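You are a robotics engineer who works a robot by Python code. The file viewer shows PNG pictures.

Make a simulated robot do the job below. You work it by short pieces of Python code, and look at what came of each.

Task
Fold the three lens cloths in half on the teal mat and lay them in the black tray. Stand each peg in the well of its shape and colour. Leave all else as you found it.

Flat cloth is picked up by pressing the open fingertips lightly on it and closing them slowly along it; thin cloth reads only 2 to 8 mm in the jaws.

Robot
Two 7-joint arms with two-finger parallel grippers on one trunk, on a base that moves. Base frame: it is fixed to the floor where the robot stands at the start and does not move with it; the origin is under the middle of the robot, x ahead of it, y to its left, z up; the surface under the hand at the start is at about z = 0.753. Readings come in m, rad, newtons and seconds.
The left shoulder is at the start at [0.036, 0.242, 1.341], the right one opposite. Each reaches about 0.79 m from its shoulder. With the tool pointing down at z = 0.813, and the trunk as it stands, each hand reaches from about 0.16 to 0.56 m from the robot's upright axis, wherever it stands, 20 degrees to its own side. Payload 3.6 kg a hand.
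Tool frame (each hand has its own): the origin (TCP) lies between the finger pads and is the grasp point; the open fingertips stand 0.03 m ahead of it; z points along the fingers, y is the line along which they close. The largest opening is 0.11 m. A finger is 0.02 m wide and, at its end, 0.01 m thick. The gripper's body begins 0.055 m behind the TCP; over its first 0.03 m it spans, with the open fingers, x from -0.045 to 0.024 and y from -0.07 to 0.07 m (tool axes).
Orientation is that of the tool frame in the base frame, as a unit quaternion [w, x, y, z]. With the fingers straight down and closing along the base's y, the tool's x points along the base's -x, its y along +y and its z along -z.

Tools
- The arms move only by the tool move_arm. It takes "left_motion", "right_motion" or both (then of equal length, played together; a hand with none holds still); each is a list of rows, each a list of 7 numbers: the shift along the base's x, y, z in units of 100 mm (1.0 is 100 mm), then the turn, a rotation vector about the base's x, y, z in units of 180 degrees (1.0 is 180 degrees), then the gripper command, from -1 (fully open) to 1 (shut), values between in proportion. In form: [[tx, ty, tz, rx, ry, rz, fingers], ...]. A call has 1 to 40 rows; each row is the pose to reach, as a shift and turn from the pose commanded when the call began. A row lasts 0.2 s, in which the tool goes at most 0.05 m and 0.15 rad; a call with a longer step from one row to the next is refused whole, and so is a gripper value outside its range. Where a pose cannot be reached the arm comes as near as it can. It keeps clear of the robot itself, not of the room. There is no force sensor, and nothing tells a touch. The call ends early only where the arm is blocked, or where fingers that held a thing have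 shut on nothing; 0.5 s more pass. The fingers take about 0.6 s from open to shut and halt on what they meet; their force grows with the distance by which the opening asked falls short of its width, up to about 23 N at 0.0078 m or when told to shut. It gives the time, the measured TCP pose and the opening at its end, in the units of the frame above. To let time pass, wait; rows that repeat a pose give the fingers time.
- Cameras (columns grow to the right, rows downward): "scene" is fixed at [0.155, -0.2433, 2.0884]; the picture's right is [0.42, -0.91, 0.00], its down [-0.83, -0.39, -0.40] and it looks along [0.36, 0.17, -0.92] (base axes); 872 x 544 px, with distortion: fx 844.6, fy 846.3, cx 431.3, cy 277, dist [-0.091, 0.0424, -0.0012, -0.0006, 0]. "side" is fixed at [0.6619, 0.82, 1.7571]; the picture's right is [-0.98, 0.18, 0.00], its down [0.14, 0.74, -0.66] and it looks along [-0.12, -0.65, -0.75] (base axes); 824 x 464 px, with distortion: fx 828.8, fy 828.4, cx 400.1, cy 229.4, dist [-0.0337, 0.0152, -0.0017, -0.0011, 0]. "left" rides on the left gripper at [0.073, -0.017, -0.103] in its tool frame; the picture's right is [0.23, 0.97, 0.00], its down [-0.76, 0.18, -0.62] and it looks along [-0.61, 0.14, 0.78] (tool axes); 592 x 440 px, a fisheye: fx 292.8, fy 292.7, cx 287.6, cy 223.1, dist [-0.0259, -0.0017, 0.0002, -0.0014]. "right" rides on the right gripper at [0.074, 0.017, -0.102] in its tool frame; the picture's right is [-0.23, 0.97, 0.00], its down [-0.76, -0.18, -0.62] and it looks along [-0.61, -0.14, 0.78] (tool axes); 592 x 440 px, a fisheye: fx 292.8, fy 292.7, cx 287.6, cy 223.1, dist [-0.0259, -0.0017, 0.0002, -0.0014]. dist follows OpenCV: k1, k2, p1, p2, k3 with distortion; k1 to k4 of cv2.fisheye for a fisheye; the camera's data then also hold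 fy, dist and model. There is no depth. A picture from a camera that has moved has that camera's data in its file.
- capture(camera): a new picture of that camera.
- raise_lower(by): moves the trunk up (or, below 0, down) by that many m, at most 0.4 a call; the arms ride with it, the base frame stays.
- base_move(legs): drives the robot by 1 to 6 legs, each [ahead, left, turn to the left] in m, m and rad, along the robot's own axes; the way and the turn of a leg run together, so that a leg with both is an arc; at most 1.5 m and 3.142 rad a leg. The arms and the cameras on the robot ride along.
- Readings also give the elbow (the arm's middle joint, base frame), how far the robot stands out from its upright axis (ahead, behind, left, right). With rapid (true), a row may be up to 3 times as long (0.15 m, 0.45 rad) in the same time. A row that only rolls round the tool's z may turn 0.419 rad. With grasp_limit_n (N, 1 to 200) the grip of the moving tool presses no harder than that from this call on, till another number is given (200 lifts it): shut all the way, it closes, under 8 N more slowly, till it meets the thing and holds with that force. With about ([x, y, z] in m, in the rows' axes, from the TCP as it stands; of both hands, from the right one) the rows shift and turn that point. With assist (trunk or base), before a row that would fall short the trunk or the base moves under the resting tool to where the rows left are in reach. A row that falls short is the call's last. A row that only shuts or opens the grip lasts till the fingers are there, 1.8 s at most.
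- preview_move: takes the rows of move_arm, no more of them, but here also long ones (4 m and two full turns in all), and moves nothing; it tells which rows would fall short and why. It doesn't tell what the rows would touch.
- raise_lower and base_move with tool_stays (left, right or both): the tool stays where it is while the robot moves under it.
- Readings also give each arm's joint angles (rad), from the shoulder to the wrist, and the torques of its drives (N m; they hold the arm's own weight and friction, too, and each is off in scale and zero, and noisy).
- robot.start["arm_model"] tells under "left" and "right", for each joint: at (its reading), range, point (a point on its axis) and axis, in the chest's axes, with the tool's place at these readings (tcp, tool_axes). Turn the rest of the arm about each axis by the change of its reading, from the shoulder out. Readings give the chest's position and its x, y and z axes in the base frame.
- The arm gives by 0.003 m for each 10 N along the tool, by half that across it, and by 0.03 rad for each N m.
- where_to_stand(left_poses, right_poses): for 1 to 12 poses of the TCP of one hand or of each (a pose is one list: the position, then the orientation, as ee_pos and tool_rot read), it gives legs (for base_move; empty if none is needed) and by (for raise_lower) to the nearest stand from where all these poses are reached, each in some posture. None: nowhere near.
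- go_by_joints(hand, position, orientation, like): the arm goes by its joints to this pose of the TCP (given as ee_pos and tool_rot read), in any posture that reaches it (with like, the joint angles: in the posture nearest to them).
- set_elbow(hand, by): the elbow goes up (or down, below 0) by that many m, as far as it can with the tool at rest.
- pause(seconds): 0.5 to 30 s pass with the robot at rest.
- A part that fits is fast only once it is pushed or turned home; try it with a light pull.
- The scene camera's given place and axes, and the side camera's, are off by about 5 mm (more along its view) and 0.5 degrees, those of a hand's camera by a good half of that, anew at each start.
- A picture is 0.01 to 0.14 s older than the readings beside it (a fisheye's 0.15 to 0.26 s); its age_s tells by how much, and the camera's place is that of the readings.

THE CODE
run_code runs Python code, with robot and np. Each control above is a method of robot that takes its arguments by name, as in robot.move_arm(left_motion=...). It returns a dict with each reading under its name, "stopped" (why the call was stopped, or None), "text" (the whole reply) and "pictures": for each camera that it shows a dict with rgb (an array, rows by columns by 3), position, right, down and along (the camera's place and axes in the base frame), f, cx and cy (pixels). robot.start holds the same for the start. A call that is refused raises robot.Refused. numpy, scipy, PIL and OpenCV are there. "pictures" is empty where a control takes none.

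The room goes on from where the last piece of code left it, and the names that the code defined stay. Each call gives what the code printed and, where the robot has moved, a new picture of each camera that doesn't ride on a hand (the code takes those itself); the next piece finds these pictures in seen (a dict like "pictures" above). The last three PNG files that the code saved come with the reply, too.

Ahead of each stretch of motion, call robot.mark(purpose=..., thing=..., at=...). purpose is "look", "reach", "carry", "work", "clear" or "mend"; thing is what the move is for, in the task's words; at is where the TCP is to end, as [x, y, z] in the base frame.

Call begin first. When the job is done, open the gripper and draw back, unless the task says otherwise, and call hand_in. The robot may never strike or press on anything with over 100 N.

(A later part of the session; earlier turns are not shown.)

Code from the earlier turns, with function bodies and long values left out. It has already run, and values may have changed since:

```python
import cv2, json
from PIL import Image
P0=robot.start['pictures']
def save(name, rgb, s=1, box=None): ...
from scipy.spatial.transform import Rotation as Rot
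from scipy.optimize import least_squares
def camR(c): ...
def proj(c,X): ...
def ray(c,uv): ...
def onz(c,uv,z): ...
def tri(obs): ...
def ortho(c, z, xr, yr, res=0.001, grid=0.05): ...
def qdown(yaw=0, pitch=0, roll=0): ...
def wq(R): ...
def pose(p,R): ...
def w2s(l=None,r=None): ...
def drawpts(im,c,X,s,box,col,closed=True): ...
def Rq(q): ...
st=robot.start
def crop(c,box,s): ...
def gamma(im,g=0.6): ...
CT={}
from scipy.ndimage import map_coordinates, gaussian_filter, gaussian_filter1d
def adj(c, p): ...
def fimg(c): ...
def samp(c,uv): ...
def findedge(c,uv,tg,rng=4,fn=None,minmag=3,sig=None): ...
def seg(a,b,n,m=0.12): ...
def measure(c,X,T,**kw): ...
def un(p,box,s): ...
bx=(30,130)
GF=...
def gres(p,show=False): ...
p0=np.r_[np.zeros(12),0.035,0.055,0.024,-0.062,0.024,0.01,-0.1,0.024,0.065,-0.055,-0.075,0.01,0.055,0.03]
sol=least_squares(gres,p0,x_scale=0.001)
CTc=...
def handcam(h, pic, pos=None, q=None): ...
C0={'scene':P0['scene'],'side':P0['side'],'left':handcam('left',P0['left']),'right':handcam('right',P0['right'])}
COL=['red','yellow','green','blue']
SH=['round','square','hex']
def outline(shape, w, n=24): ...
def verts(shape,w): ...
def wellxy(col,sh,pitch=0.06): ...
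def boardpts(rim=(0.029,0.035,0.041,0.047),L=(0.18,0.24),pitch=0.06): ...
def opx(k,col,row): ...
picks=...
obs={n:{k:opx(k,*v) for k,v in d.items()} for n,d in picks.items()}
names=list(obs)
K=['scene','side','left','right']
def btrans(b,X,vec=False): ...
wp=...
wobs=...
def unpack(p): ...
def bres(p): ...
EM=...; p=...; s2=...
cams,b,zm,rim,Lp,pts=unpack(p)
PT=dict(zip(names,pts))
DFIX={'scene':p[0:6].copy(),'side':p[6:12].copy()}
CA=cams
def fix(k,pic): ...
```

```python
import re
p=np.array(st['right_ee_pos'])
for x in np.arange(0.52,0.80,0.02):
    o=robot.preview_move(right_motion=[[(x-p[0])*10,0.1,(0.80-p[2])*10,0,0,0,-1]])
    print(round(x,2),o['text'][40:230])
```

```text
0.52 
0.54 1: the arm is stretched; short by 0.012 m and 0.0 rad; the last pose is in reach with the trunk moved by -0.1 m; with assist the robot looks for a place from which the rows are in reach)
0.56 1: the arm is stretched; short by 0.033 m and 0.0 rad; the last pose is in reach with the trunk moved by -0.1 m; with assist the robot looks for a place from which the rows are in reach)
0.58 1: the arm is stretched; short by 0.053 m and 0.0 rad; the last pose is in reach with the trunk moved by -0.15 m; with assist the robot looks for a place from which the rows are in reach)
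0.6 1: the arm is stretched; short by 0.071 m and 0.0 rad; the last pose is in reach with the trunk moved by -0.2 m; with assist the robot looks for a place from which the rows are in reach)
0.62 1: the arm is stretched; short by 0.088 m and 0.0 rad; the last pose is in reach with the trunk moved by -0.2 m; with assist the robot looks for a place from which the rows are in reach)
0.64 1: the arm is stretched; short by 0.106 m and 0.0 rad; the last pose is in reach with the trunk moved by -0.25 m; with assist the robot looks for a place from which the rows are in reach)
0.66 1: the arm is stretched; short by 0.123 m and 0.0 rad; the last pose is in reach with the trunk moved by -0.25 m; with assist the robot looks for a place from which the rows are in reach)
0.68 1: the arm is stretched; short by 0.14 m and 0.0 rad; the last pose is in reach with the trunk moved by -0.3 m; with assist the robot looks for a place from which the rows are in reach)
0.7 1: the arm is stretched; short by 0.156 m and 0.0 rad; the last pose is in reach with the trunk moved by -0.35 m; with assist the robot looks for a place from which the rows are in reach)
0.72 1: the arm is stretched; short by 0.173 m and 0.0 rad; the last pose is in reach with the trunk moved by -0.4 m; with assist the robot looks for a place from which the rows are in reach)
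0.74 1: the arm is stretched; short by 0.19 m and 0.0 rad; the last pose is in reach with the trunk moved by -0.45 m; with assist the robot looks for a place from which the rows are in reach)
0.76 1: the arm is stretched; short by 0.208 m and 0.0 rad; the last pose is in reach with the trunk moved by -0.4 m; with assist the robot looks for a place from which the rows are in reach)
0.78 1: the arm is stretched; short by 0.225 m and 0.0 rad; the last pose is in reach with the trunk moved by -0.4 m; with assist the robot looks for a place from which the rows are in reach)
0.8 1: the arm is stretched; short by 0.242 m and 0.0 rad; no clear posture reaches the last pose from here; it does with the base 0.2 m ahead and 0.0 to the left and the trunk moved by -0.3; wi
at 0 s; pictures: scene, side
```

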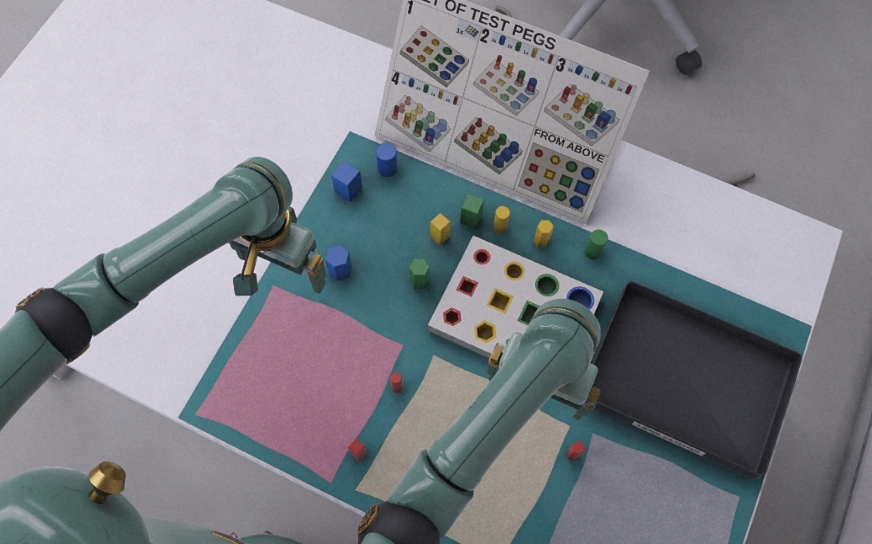

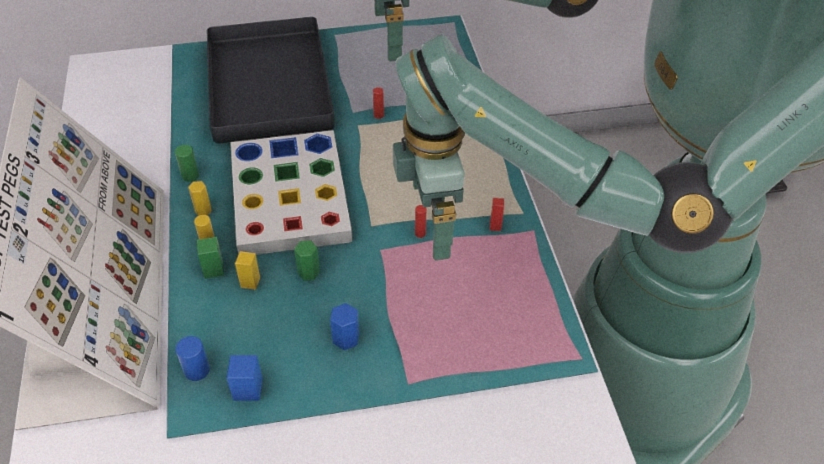

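```python
from scipy.interpolate import PchipInterpolator
from scipy.spatial.transform import Slerp
HN=('left','right')
S={}; CMD={}; LOG=[]
def upd(o,sync=False):
    for k,v in o.items():
        if k not in ('pictures','text'): S[k]=v
    LOG.append({k:v for k,v in o.items() if k!='pictures'})
    if sync:
        for h in HN:
            w=CMD[h][2] if h in CMD else 0.11
            CMD[h]=[np.array(S[h+'_ee_pos'],float),Rq(S[h+'_tool_rot']),w]
upd(robot.start,True)
def status(hs=HN):
    print('t',S['clock'],'stopped',S['stopped'],'base',S['robot x, y, heading'],'chest',S['chest position'],S['chest axes'][0])
    for h in hs:
        e=np.array(S[h+'_ee_pos'])-CMD[h][0]; er=(Rq(S[h+'_tool_rot'])*CMD[h][1].inv()).as_rotvec()
        print(h,S[h+'_ee_pos'],'err mm',np.round(e*1000,1),'deg',np.round(np.degrees(er),1),'w',S[h+'_gripper_width'],'elbow',S[h+'_elbow'],'\n   q',S[h+'_joint angles'],'tq',S[h+'_joint torques'])
def gcmd(w): return float(np.clip(1-2*w/0.11,-1,1))
def torows(h,poses):
    p0,R0,_=CMD[h]
    return [[float(a) for a in np.r_[(np.asarray(p)-p0)*10,(R*R0.inv()).as_rotvec()/np.pi,gcmd(w)]] for p,R,w in poses]
def curve(h,wps,start=None,blend=0.03):
    # dense path through waypoints (pos,R,w) with rounded corners
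    s0=start or CMD[h]; W=[s0]+list(wps); P=np.array([w[0] for w in W],float)
    Rs=Rot.concatenate([w[1] for w in W]); ws=np.array([w[2] for w in W])
    d=np.array([max(np.linalg.norm(P[i+1]-P[i]),(Rs[i+1]*Rs[i].inv()).magnitude()*0.3,1e-4) for i in range(len(W)-1)])
    return P,Rs,ws,d
def plan(wd,v=0.04,n=None,blend=0.03,starts=None,ease=2.0):
    cs={h:curve(h,w,(starts or {}).get(h)) for h,w in wd.items()}
    d=np.max([c[3] for c in cs.values()],0); s=np.r_[0,np.cumsum(d)]; L=s[-1]
    if n is None: n=max(2,int(np.ceil(L/v+ease*0.8)))
    t=np.linspace(0,n,400); vel=np.minimum(1,np.minimum((t+0.3)/ease,(n-t+0.15)/ease)); u=np.r_[0,np.cumsum((vel[1:]+vel[:-1])/2)]; u=np.interp(np.arange(1,n+1),t,u/u[-1])*L
    out={}
    for h,(P,Rs,ws,_) in cs.items():
        sl=Slerp(s,Rs); o=[]
        for x in u:
            b=min(blend,x,L-x); xs=np.clip(x+np.linspace(-b,b,11),0,L)
            p=np.array([np.interp(xs,s,P[:,k]).mean() for k in range(3)])
            o.append((p,sl(xs).mean(),float(np.interp(x,s,ws))))
        out[h]=o
    return out
def preview(pl):
    o=robot.preview_move(**{h+'_motion':torows(h,p) for h,p in pl.items()}); return o['text']
def run(pl,check=True,**kw):
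    if check:
        t=preview(pl)
        if 'short' in t and 'no row' not in t.lower(): print('PREVIEW:',t); raise RuntimeError('would fall short')
    o=robot.move_arm(**{h+'_motion':torows(h,p) for h,p in pl.items()},**kw)
    for h,p in pl.items(): CMD[h]=[np.array(p[-1][0],float),p[-1][1],p[-1][2]]
    upd(o)
    if o['stopped']: print('STOPPED',o['text'])
    return o
def cat(*pls): return {h:sum([p[h] for p in pls],[]) for h in pls[0]}
def ends(pl): return {h:p[-1] for h,p in pl.items()}
def cap(k):
    c=robot.capture(camera=k)['pictures'][k]
    return handcam(k,c) if k in HN else fix(k,c)
print(preview({'left':[(CMD['left'][0]+[0,0,-0.01],CMD['left'][1],0.11)]}))
robot.mark(purpose='reach',thing='pink lens cloth',at=[0.52,0.197,0.783])
upd(robot.base_move(legs=[[-0.035,0.103,0.0]]),True)
upd(robot.raise_lower(by=-0.14),True)
status(); print(S['stands out'])
cl=cap('left'); cr=cap('right')
save('a.png',np.hstack([cl['rgb'],cr['rgb']]),1.5)
```

```text
every row is in reach
t 3.7 stopped None base [-0.0387, 0.0975, -0.002] chest [0.0126, 0.1016, 1.2024] [0.991, -0.0012, -0.1337]
left [0.4616, 0.2458, 0.8839] err mm [0. 0. 0.] deg [0. 0. 0.] w 0.11 elbow [0.2859, 0.4759, 1.0722] 
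   q [1.204, 0.525, -1.269, 1.614, 1.794, -1.986, 1.665] tq [13.62, -0.85, 9.8, 2.73, 0.12, 0.08, 0.0]
right [0.449, -0.1521, 0.8594] err mm [0. 0. 0.] deg [0. 0. 0.] w 0.11 elbow [0.2031, -0.0612, 0.9499] 
   q [0.642, -0.29, 0.346, 1.637, 1.363, 2.866, 1.443] tq [12.77, -0.3, -5.28, 5.2, 0.0, 0.18, -0.03]
[0.55, 0.31, 0.44, 0.32]
at 4 s; pictures: scene, side, a.png
```

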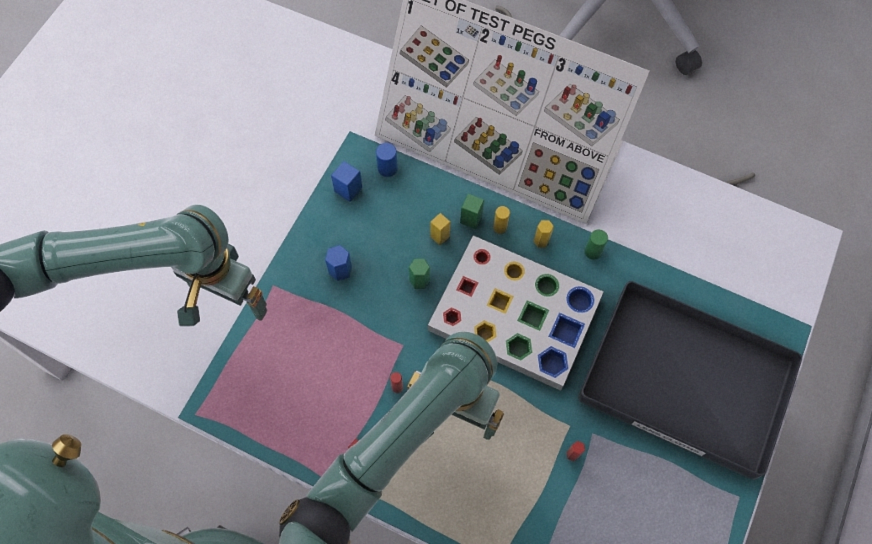

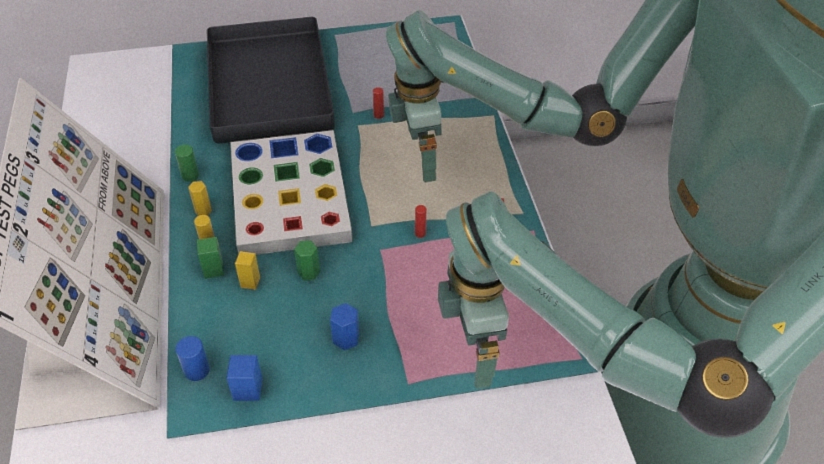

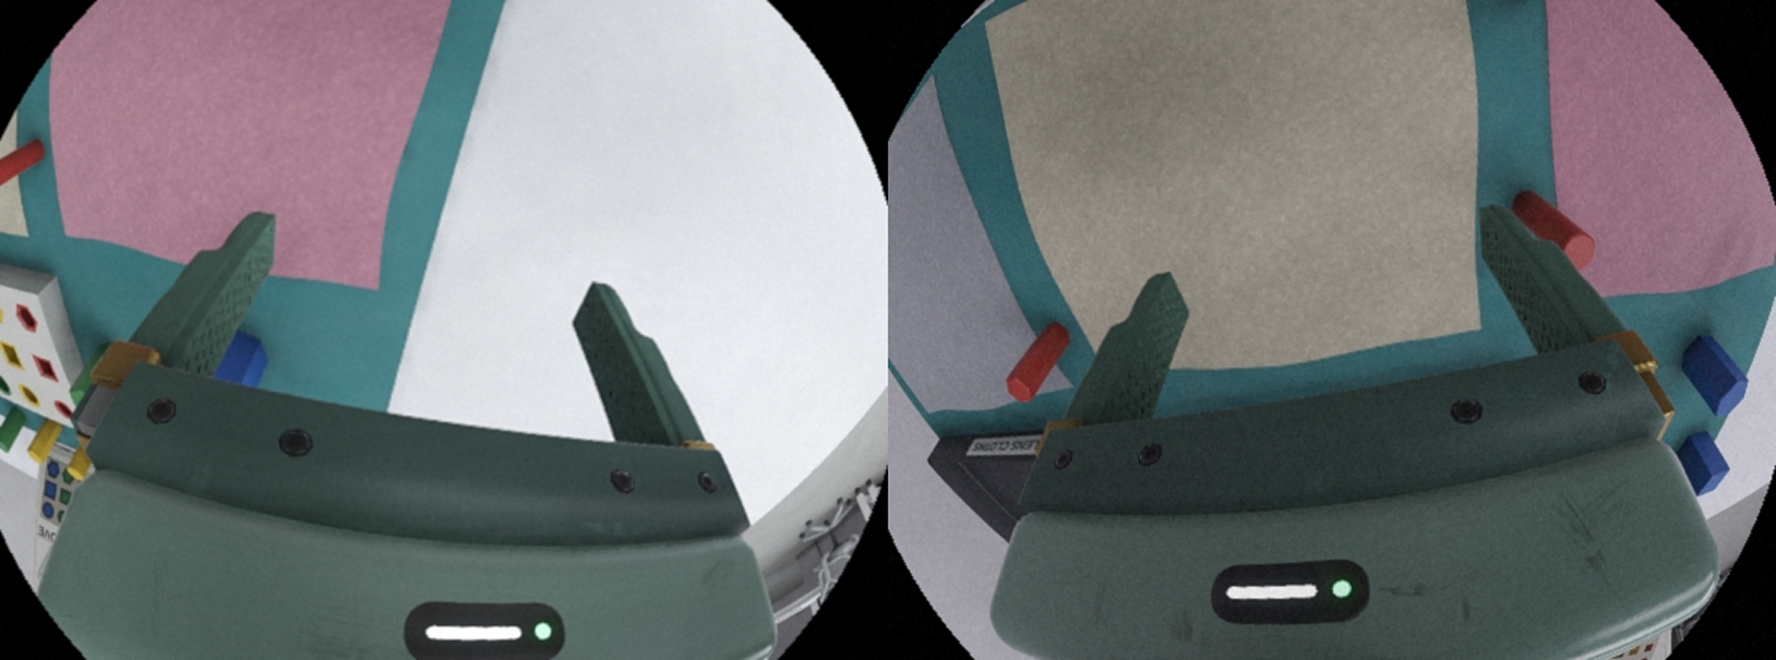

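```python
def trace(c,a,b,z=0.754,n=200,rng=9,m=0.01):
    X,T=seg(np.r_[a,z],np.r_[b,z],n,m)
    e,nn,ok,mag=measure(c,X,T,rng=rng,minmag=5,sig=50)
    return onz(c,e[ok],z)
import matplotlib; matplotlib.use('Agg'); import matplotlib.pyplot as plt
fig,ax=plt.subplots(3,1,figsize=(14,10))
E=trace(cl,[0.38,0.230],[0.54,0.226],rng=12); ax[0].plot(E[:,0],E[:,1],'.')
E=trace(cr,[0.34,-0.062],[0.545,-0.076],rng=12); ax[1].plot(E[:,0],E[:,1],'.')
E=trace(cr,[0.545,-0.076],[0.538,-0.26],rng=12); ax[2].plot(E[:,1],E[:,0],'.')
for a in ax: a.grid()
plt.savefig('a.png'); plt.close()
save('b.png',np.hstack([ortho(cl,0.754,(0.27,0.6),(-0.1,0.28),0.0005),ortho(cr,0.754,(0.27,0.6),(-0.36,0.1),0.0005)]))
RL=qdown(-90); RR=qdown(90)
pl=plan({'left':[([0.50,0.215,0.86],qdown(-55),0.07),([0.519,0.197,0.805],RL,0.05)],'right':[([0.50,-0.06,0.885],qdown(55),0.07),([0.519,0.008,0.84],RR,0.05)]})
print(len(pl['left']),preview(pl))
```

```text
Traceback (most recent call last):
  File "code13", line 6, in <module>
    import matplotlib; matplotlib.use('Agg'); import matplotlib.pyplot as plt
    ^^^^^^^^^^^^^^^^^
ModuleNotFoundError: No module named 'matplotlib'
at 4 s; pictures: none, as the robot has not moved
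```

```python
def plot(x,y,W=1400,H=300):
    im=np.full((H,W,3),255,np.uint8); x0,x1,y0,y1=x.min(),x.max(),y.min(),y.max()
    for g in np.arange(np.ceil(x0/0.01)*0.01,x1,0.01):
        u=int((g-x0)/(x1-x0)*(W-20)+10); cv2.line(im,(u,0),(u,H),(220,220,220)); cv2.putText(im,'%.2f'%g,(u,H-3),0,0.35,(0,0,0))
    for a,b in zip(x,y): cv2.circle(im,(int((a-x0)/(x1-x0)*(W-20)+10),int(H-15-(b-y0)/(y1-y0)*(H-30))),2,(255,0,0),-1)
    cv2.putText(im,'%.4f..%.4f'%(y0,y1),(5,15),0,0.5,(0,0,0)); return im
ims=[]
E=trace(cl,[0.38,0.230],[0.53,0.226],rng=12); ims.append(plot(E[:,0],E[:,1]))
E=trace(cr,[0.34,-0.062],[0.535,-0.076],rng=12); ims.append(plot(E[:,0],E[:,1]))
E=trace(cr,[0.545,-0.08],[0.538,-0.26],rng=12); ims.append(plot(E[:,1],E[:,0]))
save('a.png',np.vstack(ims))
save('b.png',np.hstack([ortho(cl,0.754,(0.27,0.6),(-0.1,0.28),0.0005),ortho(cr,0.754,(0.27,0.6),(-0.36,0.1),0.0005)]))
RL=qdown(-90); RR=qdown(90)
pl=plan({'left':[([0.50,0.215,0.86],qdown(-55),0.07),([0.519,0.197,0.805],RL,0.05)],'right':[([0.50,-0.06,0.885],qdown(55),0.07),([0.519,0.008,0.84],RR,0.05)]})
print(len(pl['left']),preview(pl))
```

```text
14 every row is in reach
at 4 s; pictures: scene, side, a.png, b.png
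```

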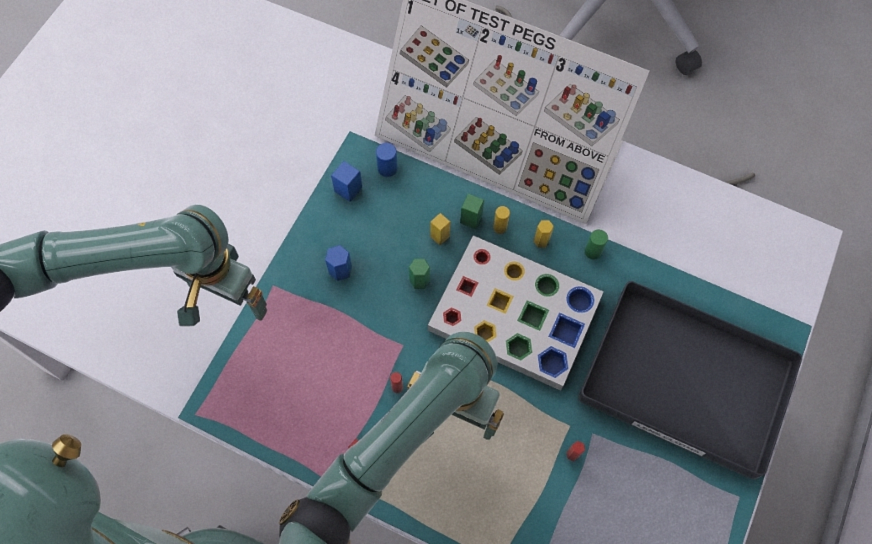

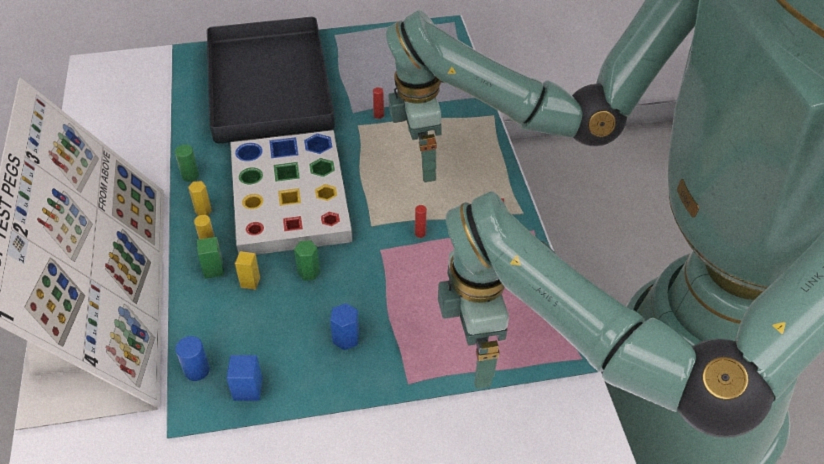

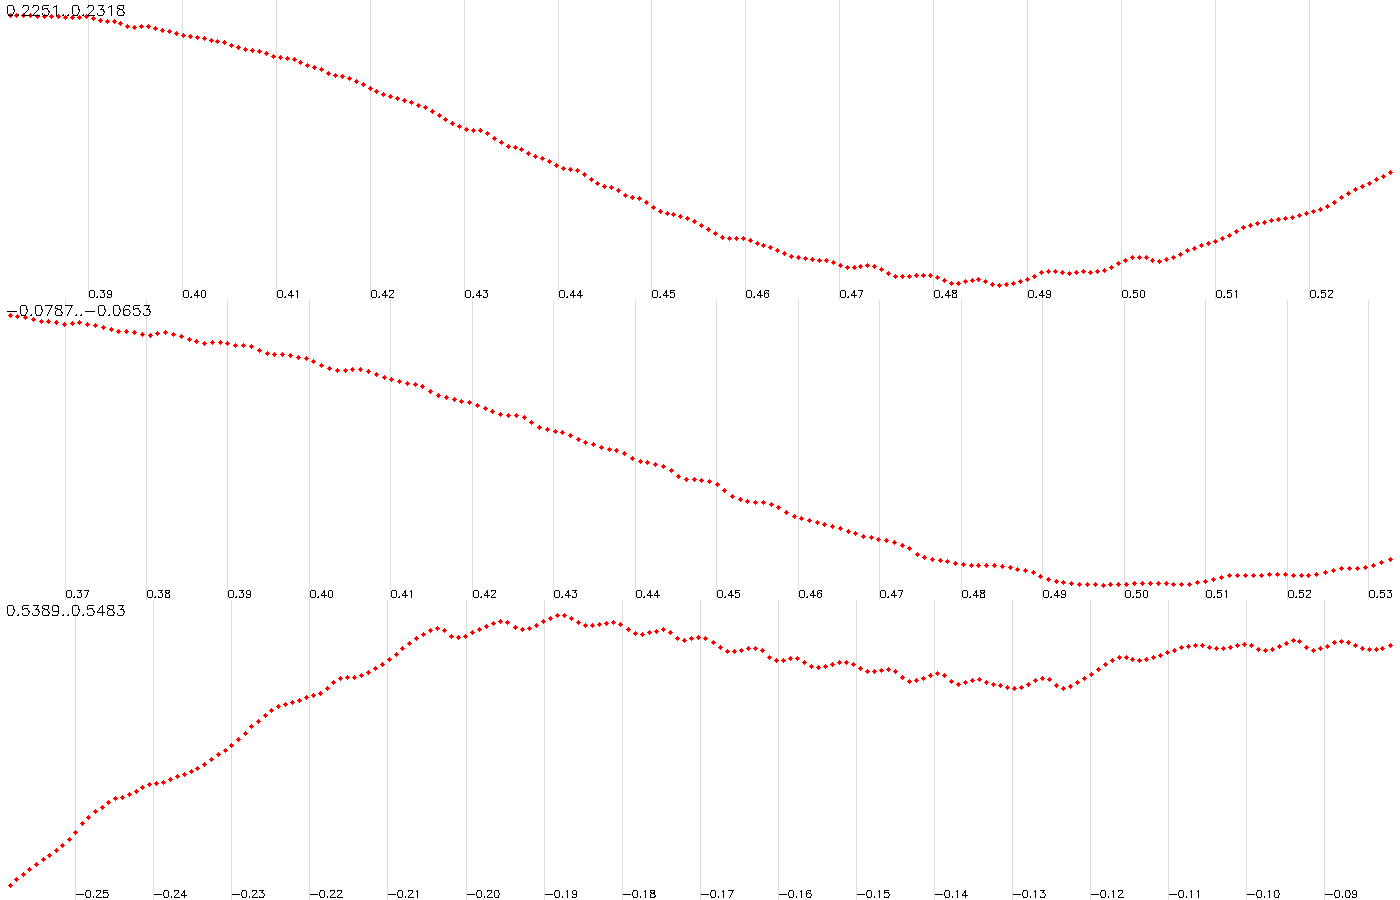

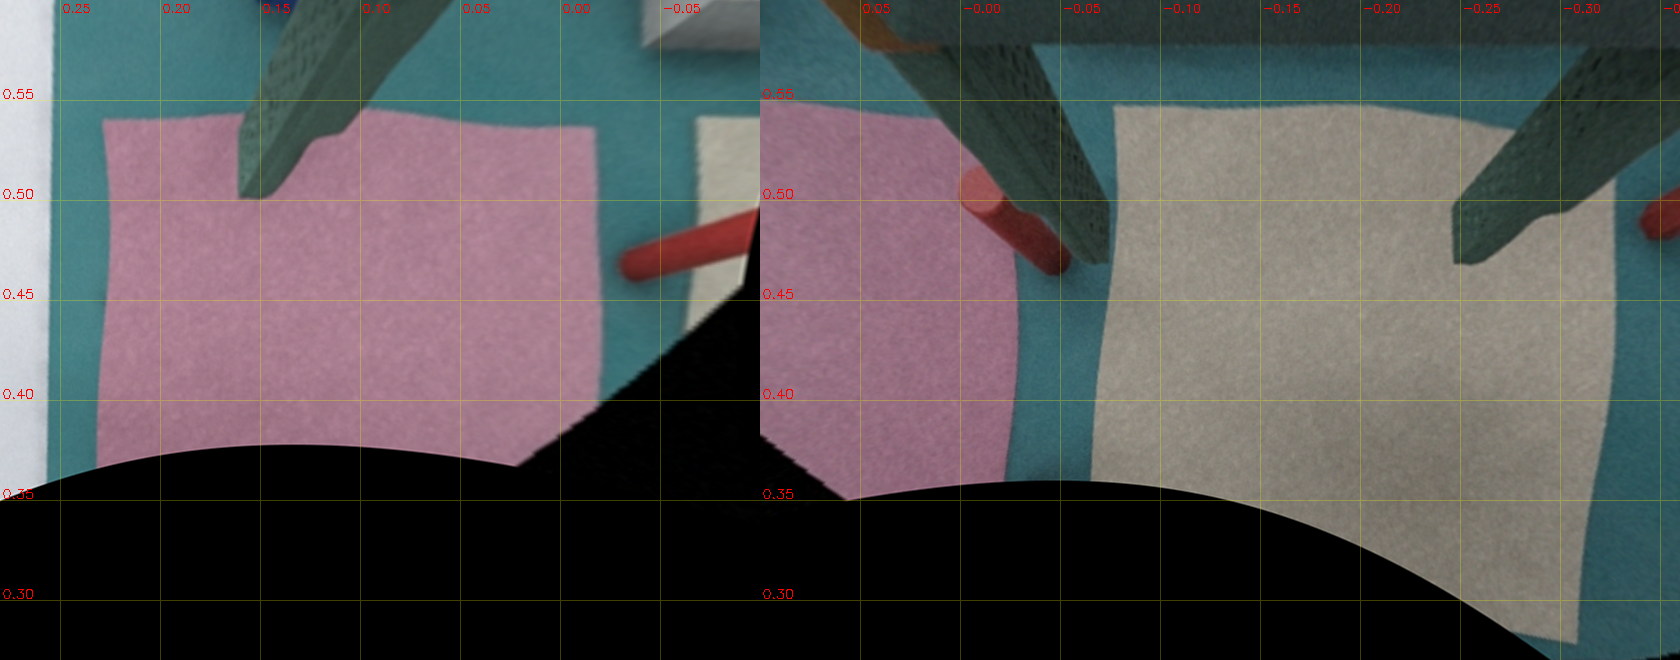

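```python
def tilt(R,deg):  # fingers lean toward +x
    return Rot.from_euler('y',-deg,degrees=True)*R
def tcp(tip,R): return np.asarray(tip,float)-R.apply([0,0,0.03])
ZM=0.753
def arc(x0,x1,y0,y1,R,h,zend,tl,w=0.0,n=9,e=1.6,z0=ZM):
    o=[]
    for t in np.linspace(0,1,n+1)[1:]:
        a=np.pi*t; cx=np.sign(np.cos(a))*abs(np.cos(a))**(2/e); sz=abs(np.sin(a))**(2/e)
        u=(1-cx)/2; Rt=tilt(R,tl*t)
        zb=z0+(zend-z0)*u
        o.append((tcp([x0+(x1-x0)*u,y0+(y1-y0)*u,zb+(z0+h-zb)*sz],Rt),Rt,w))
    return o
pa=plan({'left':[([0.50,0.215,0.86],qdown(-55),0.07),([0.519,0.197,0.84],RL,0.05),([0.519,0.197,0.78],RL,0.05)],'right':[([0.50,-0.06,0.885],qdown(55),0.07),([0.519,0.008,0.84],RR,0.05),([0.519,0.008,0.78],RR,0.05)]})
pb=plan({'left':arc(0.51,0.325,0.197,0.2,RL,0.085,0.77,30),'right':arc(0.51,0.325,0.008,0.011,RR,0.085,0.77,30)},starts=ends(pa),v=0.03,blend=0.01)
pc=plan({'left':[(tcp([0.29,0.2,0.81],tilt(RL,25)),tilt(RL,25),0.03)],'right':[(tcp([0.29,0.011,0.81],tilt(RR,25)),tilt(RR,25),0.03)]},starts=ends(pb))
pl=cat(pa,pb,pc); print(len(pa['left']),len(pb['left']),len(pl['left']),preview(pl))
```

```text
15 11 29 every row is in reach
at 4 s; pictures: scene, side
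```

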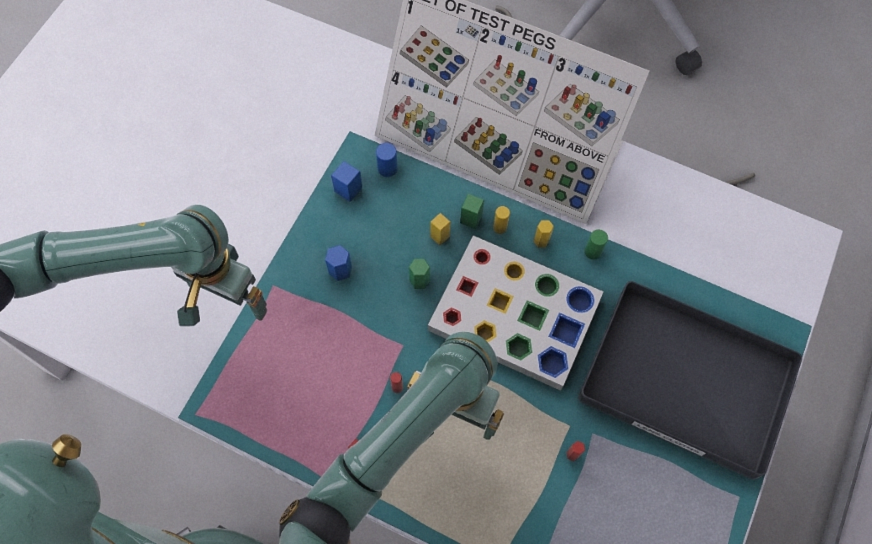

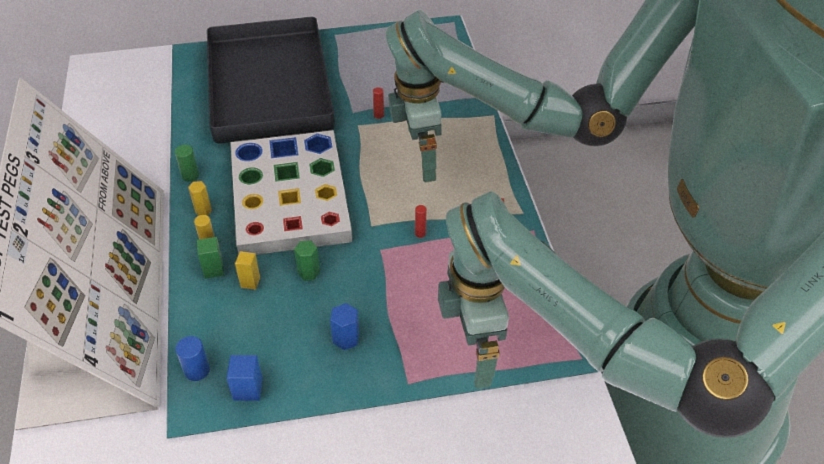

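```python
robot.mark(purpose='reach',thing='pink lens cloth, far edge',at=[0.514,0.197,0.783])
pa=plan({'left':[([0.495,0.215,0.86],qdown(-50),0.07),([0.514,0.198,0.83],qdown(-85),0.04),([0.514,0.197,0.80],RL,0.04)],
         'right':[([0.495,-0.075,0.885],qdown(50),0.07),([0.514,0.008,0.855],qdown(85),0.04),([0.514,0.008,0.80],RR,0.04)]},v=0.036)
run(pa); status()
cl=cap('left'); cr=cap('right')
def tipbox(c,w,z=None):
    o=[]
    for sg in (1,-1):
        X=np.array([[0.01,sg*w/2,0.03],[-0.01,sg*w/2,0.03],[-0.01,sg*(w/2+0.01),0.03],[0.01,sg*(w/2+0.01),0.03]])
        X=c['tp']+c['tR'].apply(X)
        if z is not None: X[:,2]=z
        o.append(X)
    return o
ims=[]
for c in (cl,cr):
    box=(0,0,592,330); im=crop(c,box,2.5)
    for X in tipbox(c,S[c['hand']+'_gripper_width']): drawpts(im,c,X,2.5,box,(255,0,0))
    for X in tipbox(c,S[c['hand']+'_gripper_width'],0.754): drawpts(im,c,X,2.5,box,(255,255,0))
    ims.append(im)
save('a.png',np.vstack(ims))
save('b.png',np.hstack([ortho(c,0.754,(0.27,0.66),(-0.1,0.3),0.0005) for c in (cl,cr)]))
```

```text
t 8.2 stopped None base [-0.0386, 0.0975, -0.002] chest [0.0135, 0.1018, 1.2015] [0.9908, -0.0012, -0.135]
left [0.5143, 0.1974, 0.7988] err mm [ 0.3  0.4 -1.2] deg [ 0.1  0.1 -0.1] w 0.04 elbow [0.2949, 0.3819, 1.032] 
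   q [1.105, 0.209, -1.194, 1.079, 1.508, -1.791, -0.23] tq [15.09, -2.09, 7.21, 3.95, 0.22, -0.01, 0.11]
right [0.5143, 0.0086, 0.7991] err mm [ 0.3  0.6 -0.9] deg [-0.2 -0.4  0.2] w 0.04 elbow [0.2307, -0.0571, 0.9718] 
   q [0.757, -0.258, -0.11, 1.08, 2.25, 2.142, 1.044] tq [15.61, -2.54, -2.79, 6.23, 0.03, 0.15, -0.11]
at 8 s; pictures: scene, side, a.png, b.png
```

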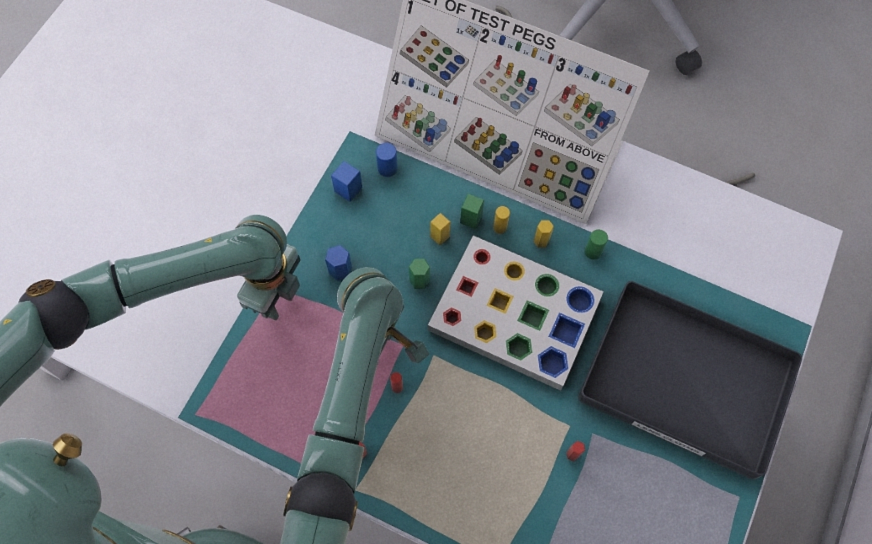

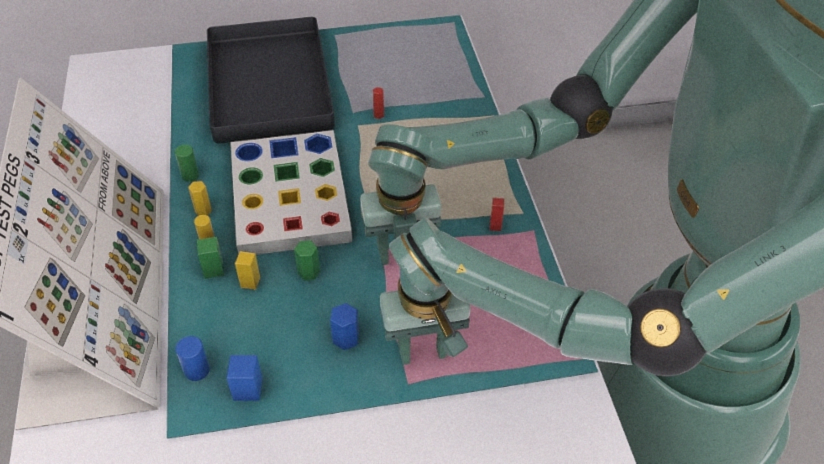

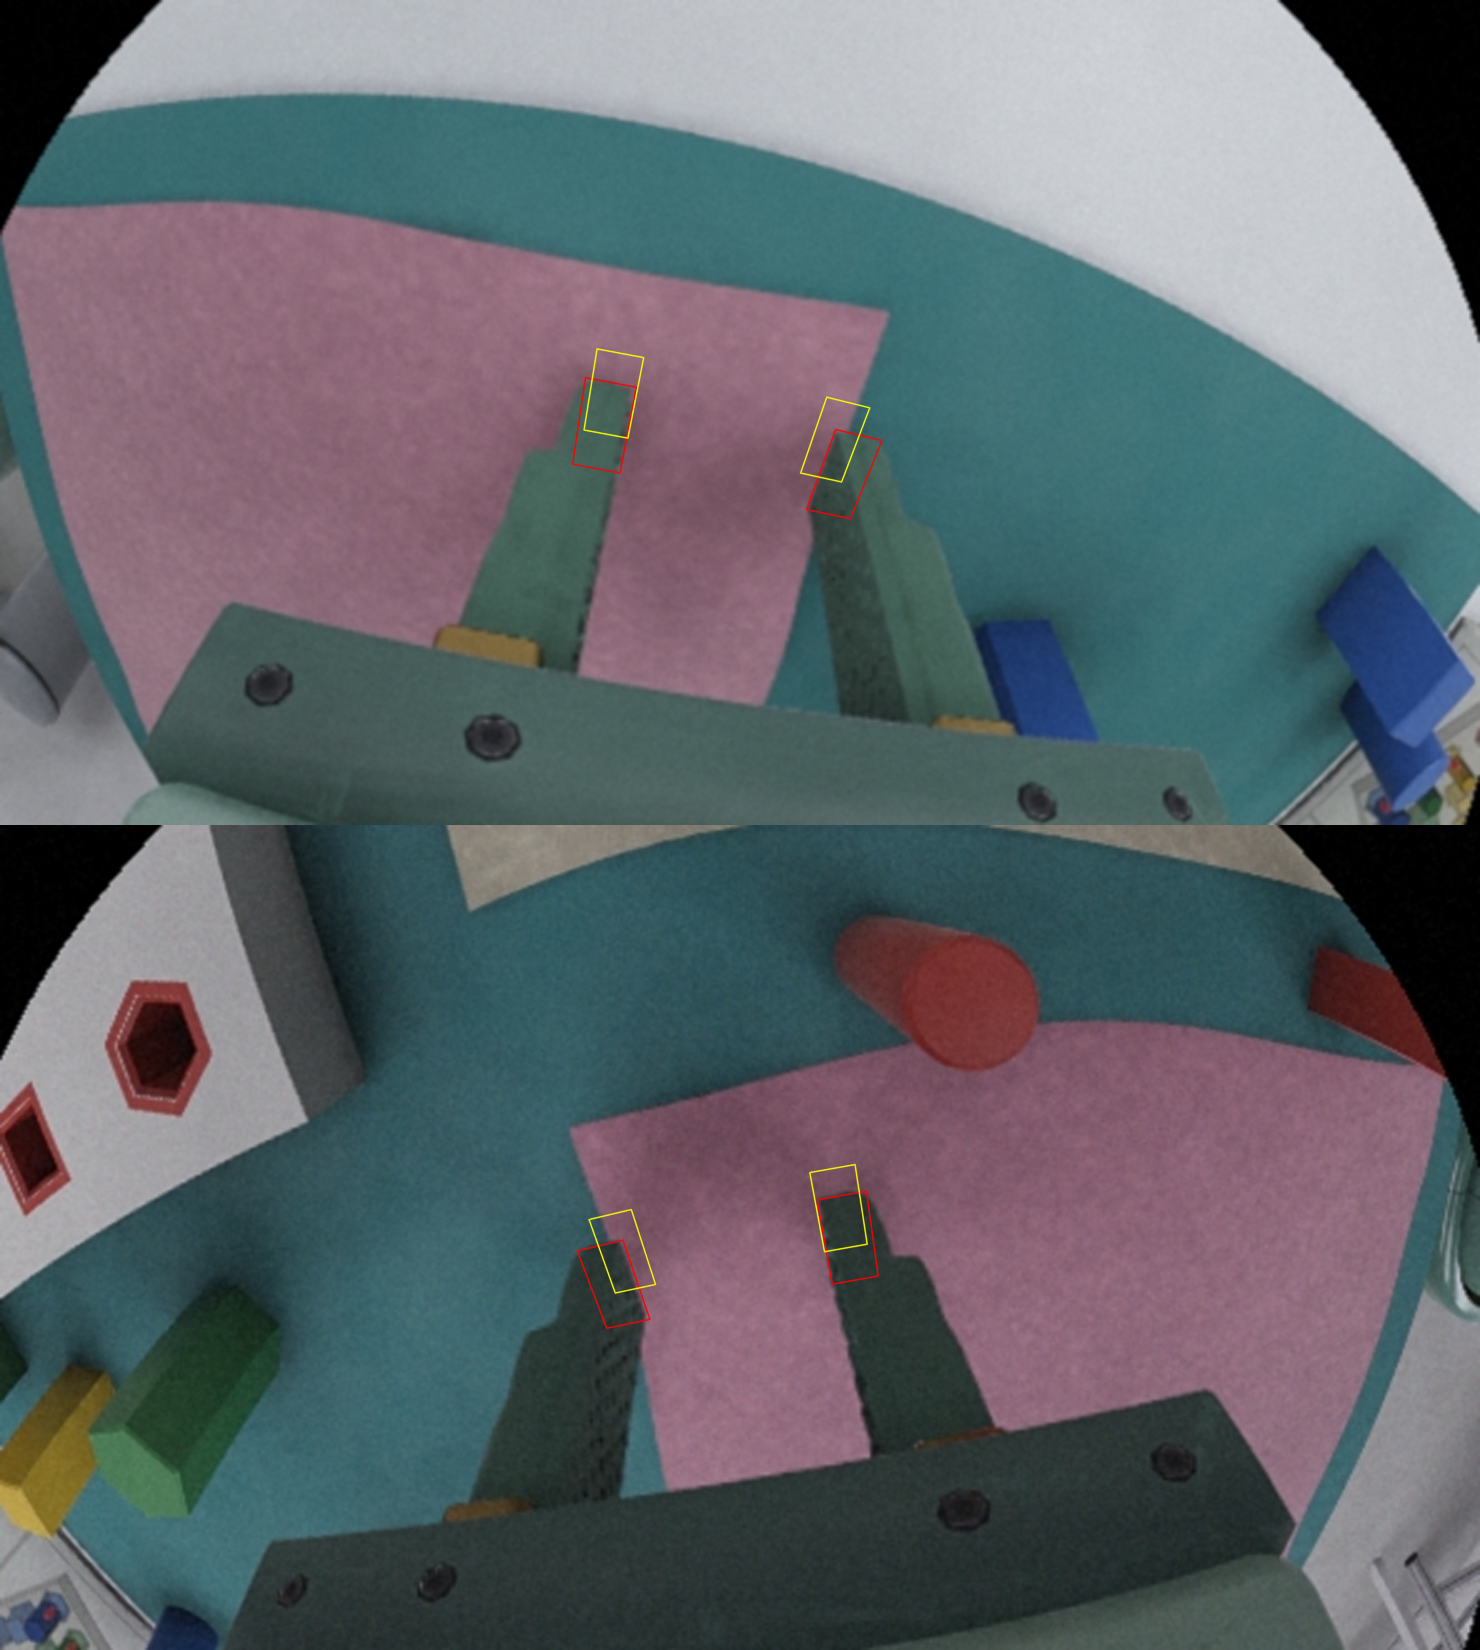

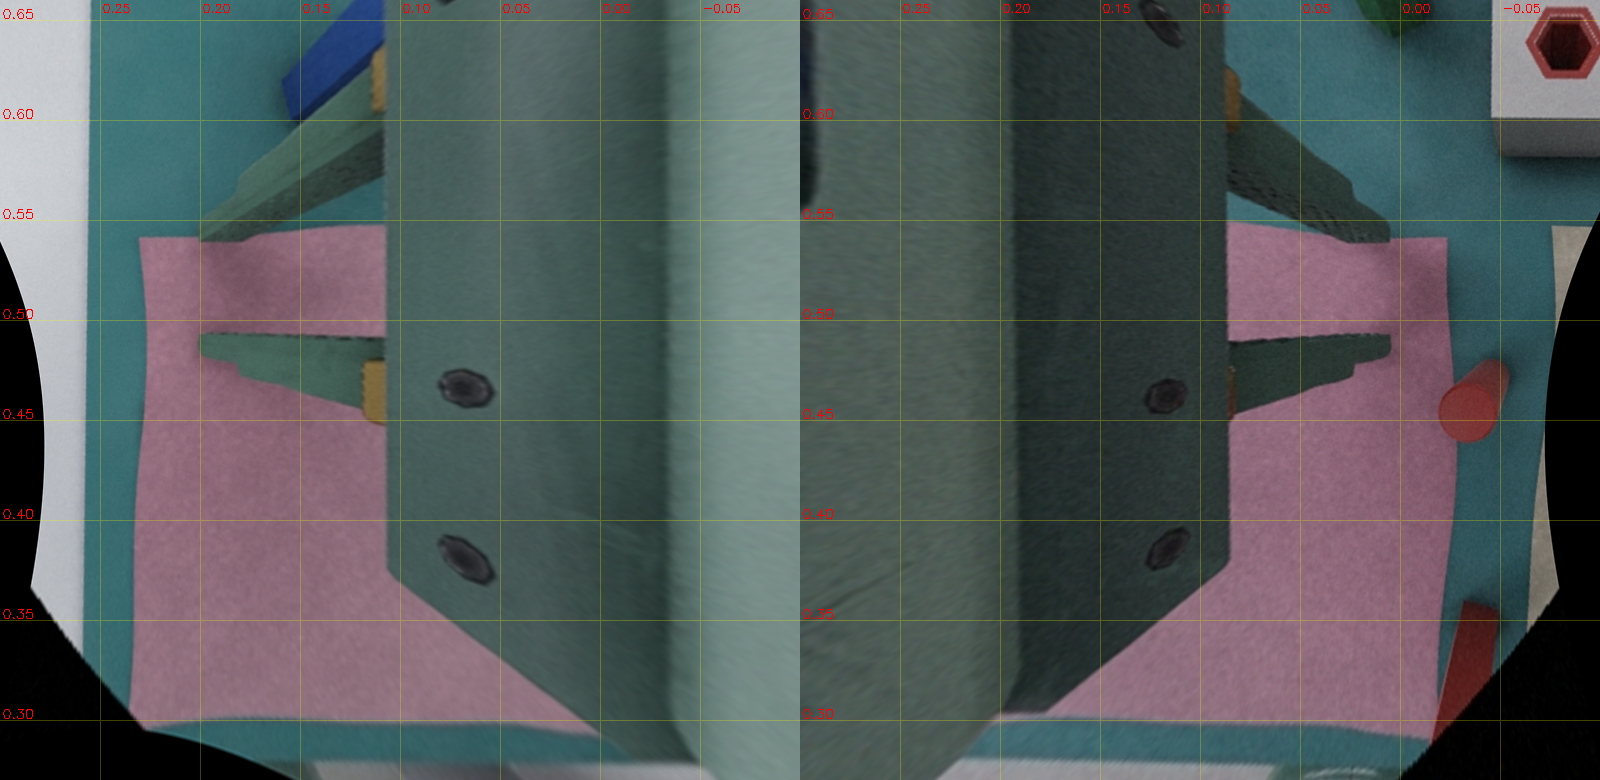

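```python
ZC=0.7536
def polyline(c,a,b,z,rng=8,deg=6):
    E=trace(c,a,b,z=z,n=120,rng=rng,m=0.02); a=np.array(a);b=np.array(b); L=np.linalg.norm(b-a); t=(b-a)/L; nn=np.array([-t[1],t[0]])
    s=(E[:,:2]-a)@t/L; d=(E[:,:2]-a)@nn; k=np.ones(len(s),bool)
    for i in range(4):
        pf=np.polyfit(s[k],d[k],deg); k=np.abs(np.polyval(pf,s)-d)<0.0012
    s=np.linspace(0.04,0.96,40); X=a+np.outer(s*L,t)+np.outer(np.polyval(pf,s),nn)
    X=np.c_[X,np.full(len(X),z)]; T=np.gradient(X,axis=0); return X,T/np.linalg.norm(T,axis=1)[:,None]
def cloth_outline(c,cs):
    o=[polyline(c,cs[i],cs[(i+1)%4],ZC,rng=7) for i in range(4)]
    return np.vstack([a for a,b in o]),np.vstack([b for a,b in o])
OP=cloth_outline(CA['scene'],[PT[k] for k in('pFL','pFR','pNR','pNL')])
def about(c,p):
    # correction as a shift and a turn about the TCP
    R=Rot.from_rotvec(p[3:]); d=adj(c,np.r_[0,0,0,p[3:]]); d['position']=c['tp']+p[:3]+R.apply(c['position']-c['tp']); return d
def visible(c,X,w):
    # hidden by gripper body or fingers?
    q=c['tR'].inv().apply(X-c['tp']); o=CTc[c['hand']]['position']; v=q-o; ok=np.ones(len(X),bool)
    boxes=[((-0.045,-0.058,-0.2),(0.0245,0.058,-0.0535)),((-0.05,-0.075,-0.2),(0.03,0.075,-0.073))]
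    for sg in (1,-1):
        ys=sorted([sg*(w/2-0.002),sg*(w/2+0.02)]); boxes.append(((-0.013,ys[0],-0.06),(0.013,ys[1],0.032)))
    for lo,hi in boxes:
        t0=(np.array(lo)-o)/v; t1=(np.array(hi)-o)/v
        a=np.minimum(t0,t1).max(1); b=np.maximum(t0,t1).min(1); ok&=~((a<b)&(b>0)&(a<1))
    uv=proj(c,X); ok&=(np.hypot(uv[:,0]-296,uv[:,1]-220)<285)&(uv[:,1]>4)
    return ok
def pnp(c,X,T,w,rngs=(14,6,3),minmag=4,draw=None,rs=0.008,p=None):
    p=np.zeros(6) if p is None else p; vis=visible(c,X,w); X=X[vis];T=T[vis]
    for rng in rngs:
        e,n,ok,mag=measure(about(c,p),X,T,rng=rng,minmag=minmag)
        def f(p):
            d=((proj(about(c,p),X[ok])-e[ok])*n[ok]).sum(1)/max(0.7,rng/4)
            return np.r_[d/np.sqrt(np.sqrt(1+d*d)),p[:3]/0.005,p[3:]/rs]
        s=least_squares(f,p,x_scale=0.001); p=s.x
    sd=np.sqrt(np.diag(np.linalg.inv(s.jac.T@s.jac)))
    print(c['hand'],'true-told mm',np.round(p[:3]*1000,1),'deg',np.round(np.degrees(p[3:]),2),'sd',np.round(sd[:3]*1000,1),'n',ok.sum(),'cost',round(s.cost,1))
    return p
X2,T2=seg([0.29,0.2557,0.7521],[0.7,0.2557-0.0107*-0.41*0-0.004,0.7521],30)
ML=polyline(CA['scene'],[0.28,0.2557],[0.52,0.254],0.7521,deg=1); MN=polyline(CA['scene'],[0.2749,0.25],[0.2725,-0.02],0.7521,rng=2,deg=1)
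for c in (cl,cr):
    pnp(c,np.vstack([OP[0],ML[0]]),np.vstack([OP[1],ML[1]]),0.04)
```

```text
left true-told mm [ 2.3 -3.2  0.4] deg [-0.15  0.64 -0.03] sd [0.5 0.3 0.7] n 85 cost 4.9
right true-told mm [ 1.1  3.4 -8.8] deg [ 0.18 -0.67  0.09] sd [0.7 0.4 1.2] n 59 cost 15.9
at 8 s; pictures: none, as the robot has not moved
```

```python
def dots(im,c,X,s,box,col,r=2):
    for u in (proj(c,X)-np.array(box[:2])+0.5)*s-0.5:
        if np.all(np.abs(u)<5000): cv2.circle(im,(int(round(u[0])),int(round(u[1]))),r,col,-1)
box=(0,0,592,330); im=crop(cr,box,2.5)
p=pnp(cr,OP[0],OP[1],0.04); dots(im,cr,OP[0],2.5,box,(255,255,0)); dots(im,about(cr,p),OP[0],2.5,box,(0,255,0))
save('a.png',im)
box=(170,260,430,500); im=crop(CA['scene'],box,4); dots(im,CA['scene'],OP[0],4,box,(255,255,0)); save('b.png',im)
```

```text
right true-told mm [ 1.1  3.4 -8.8] deg [ 0.18 -0.67  0.09] sd [0.7 0.4 1.2] n 59 cost 15.9
at 8 s; pictures: a.png, b.png
```

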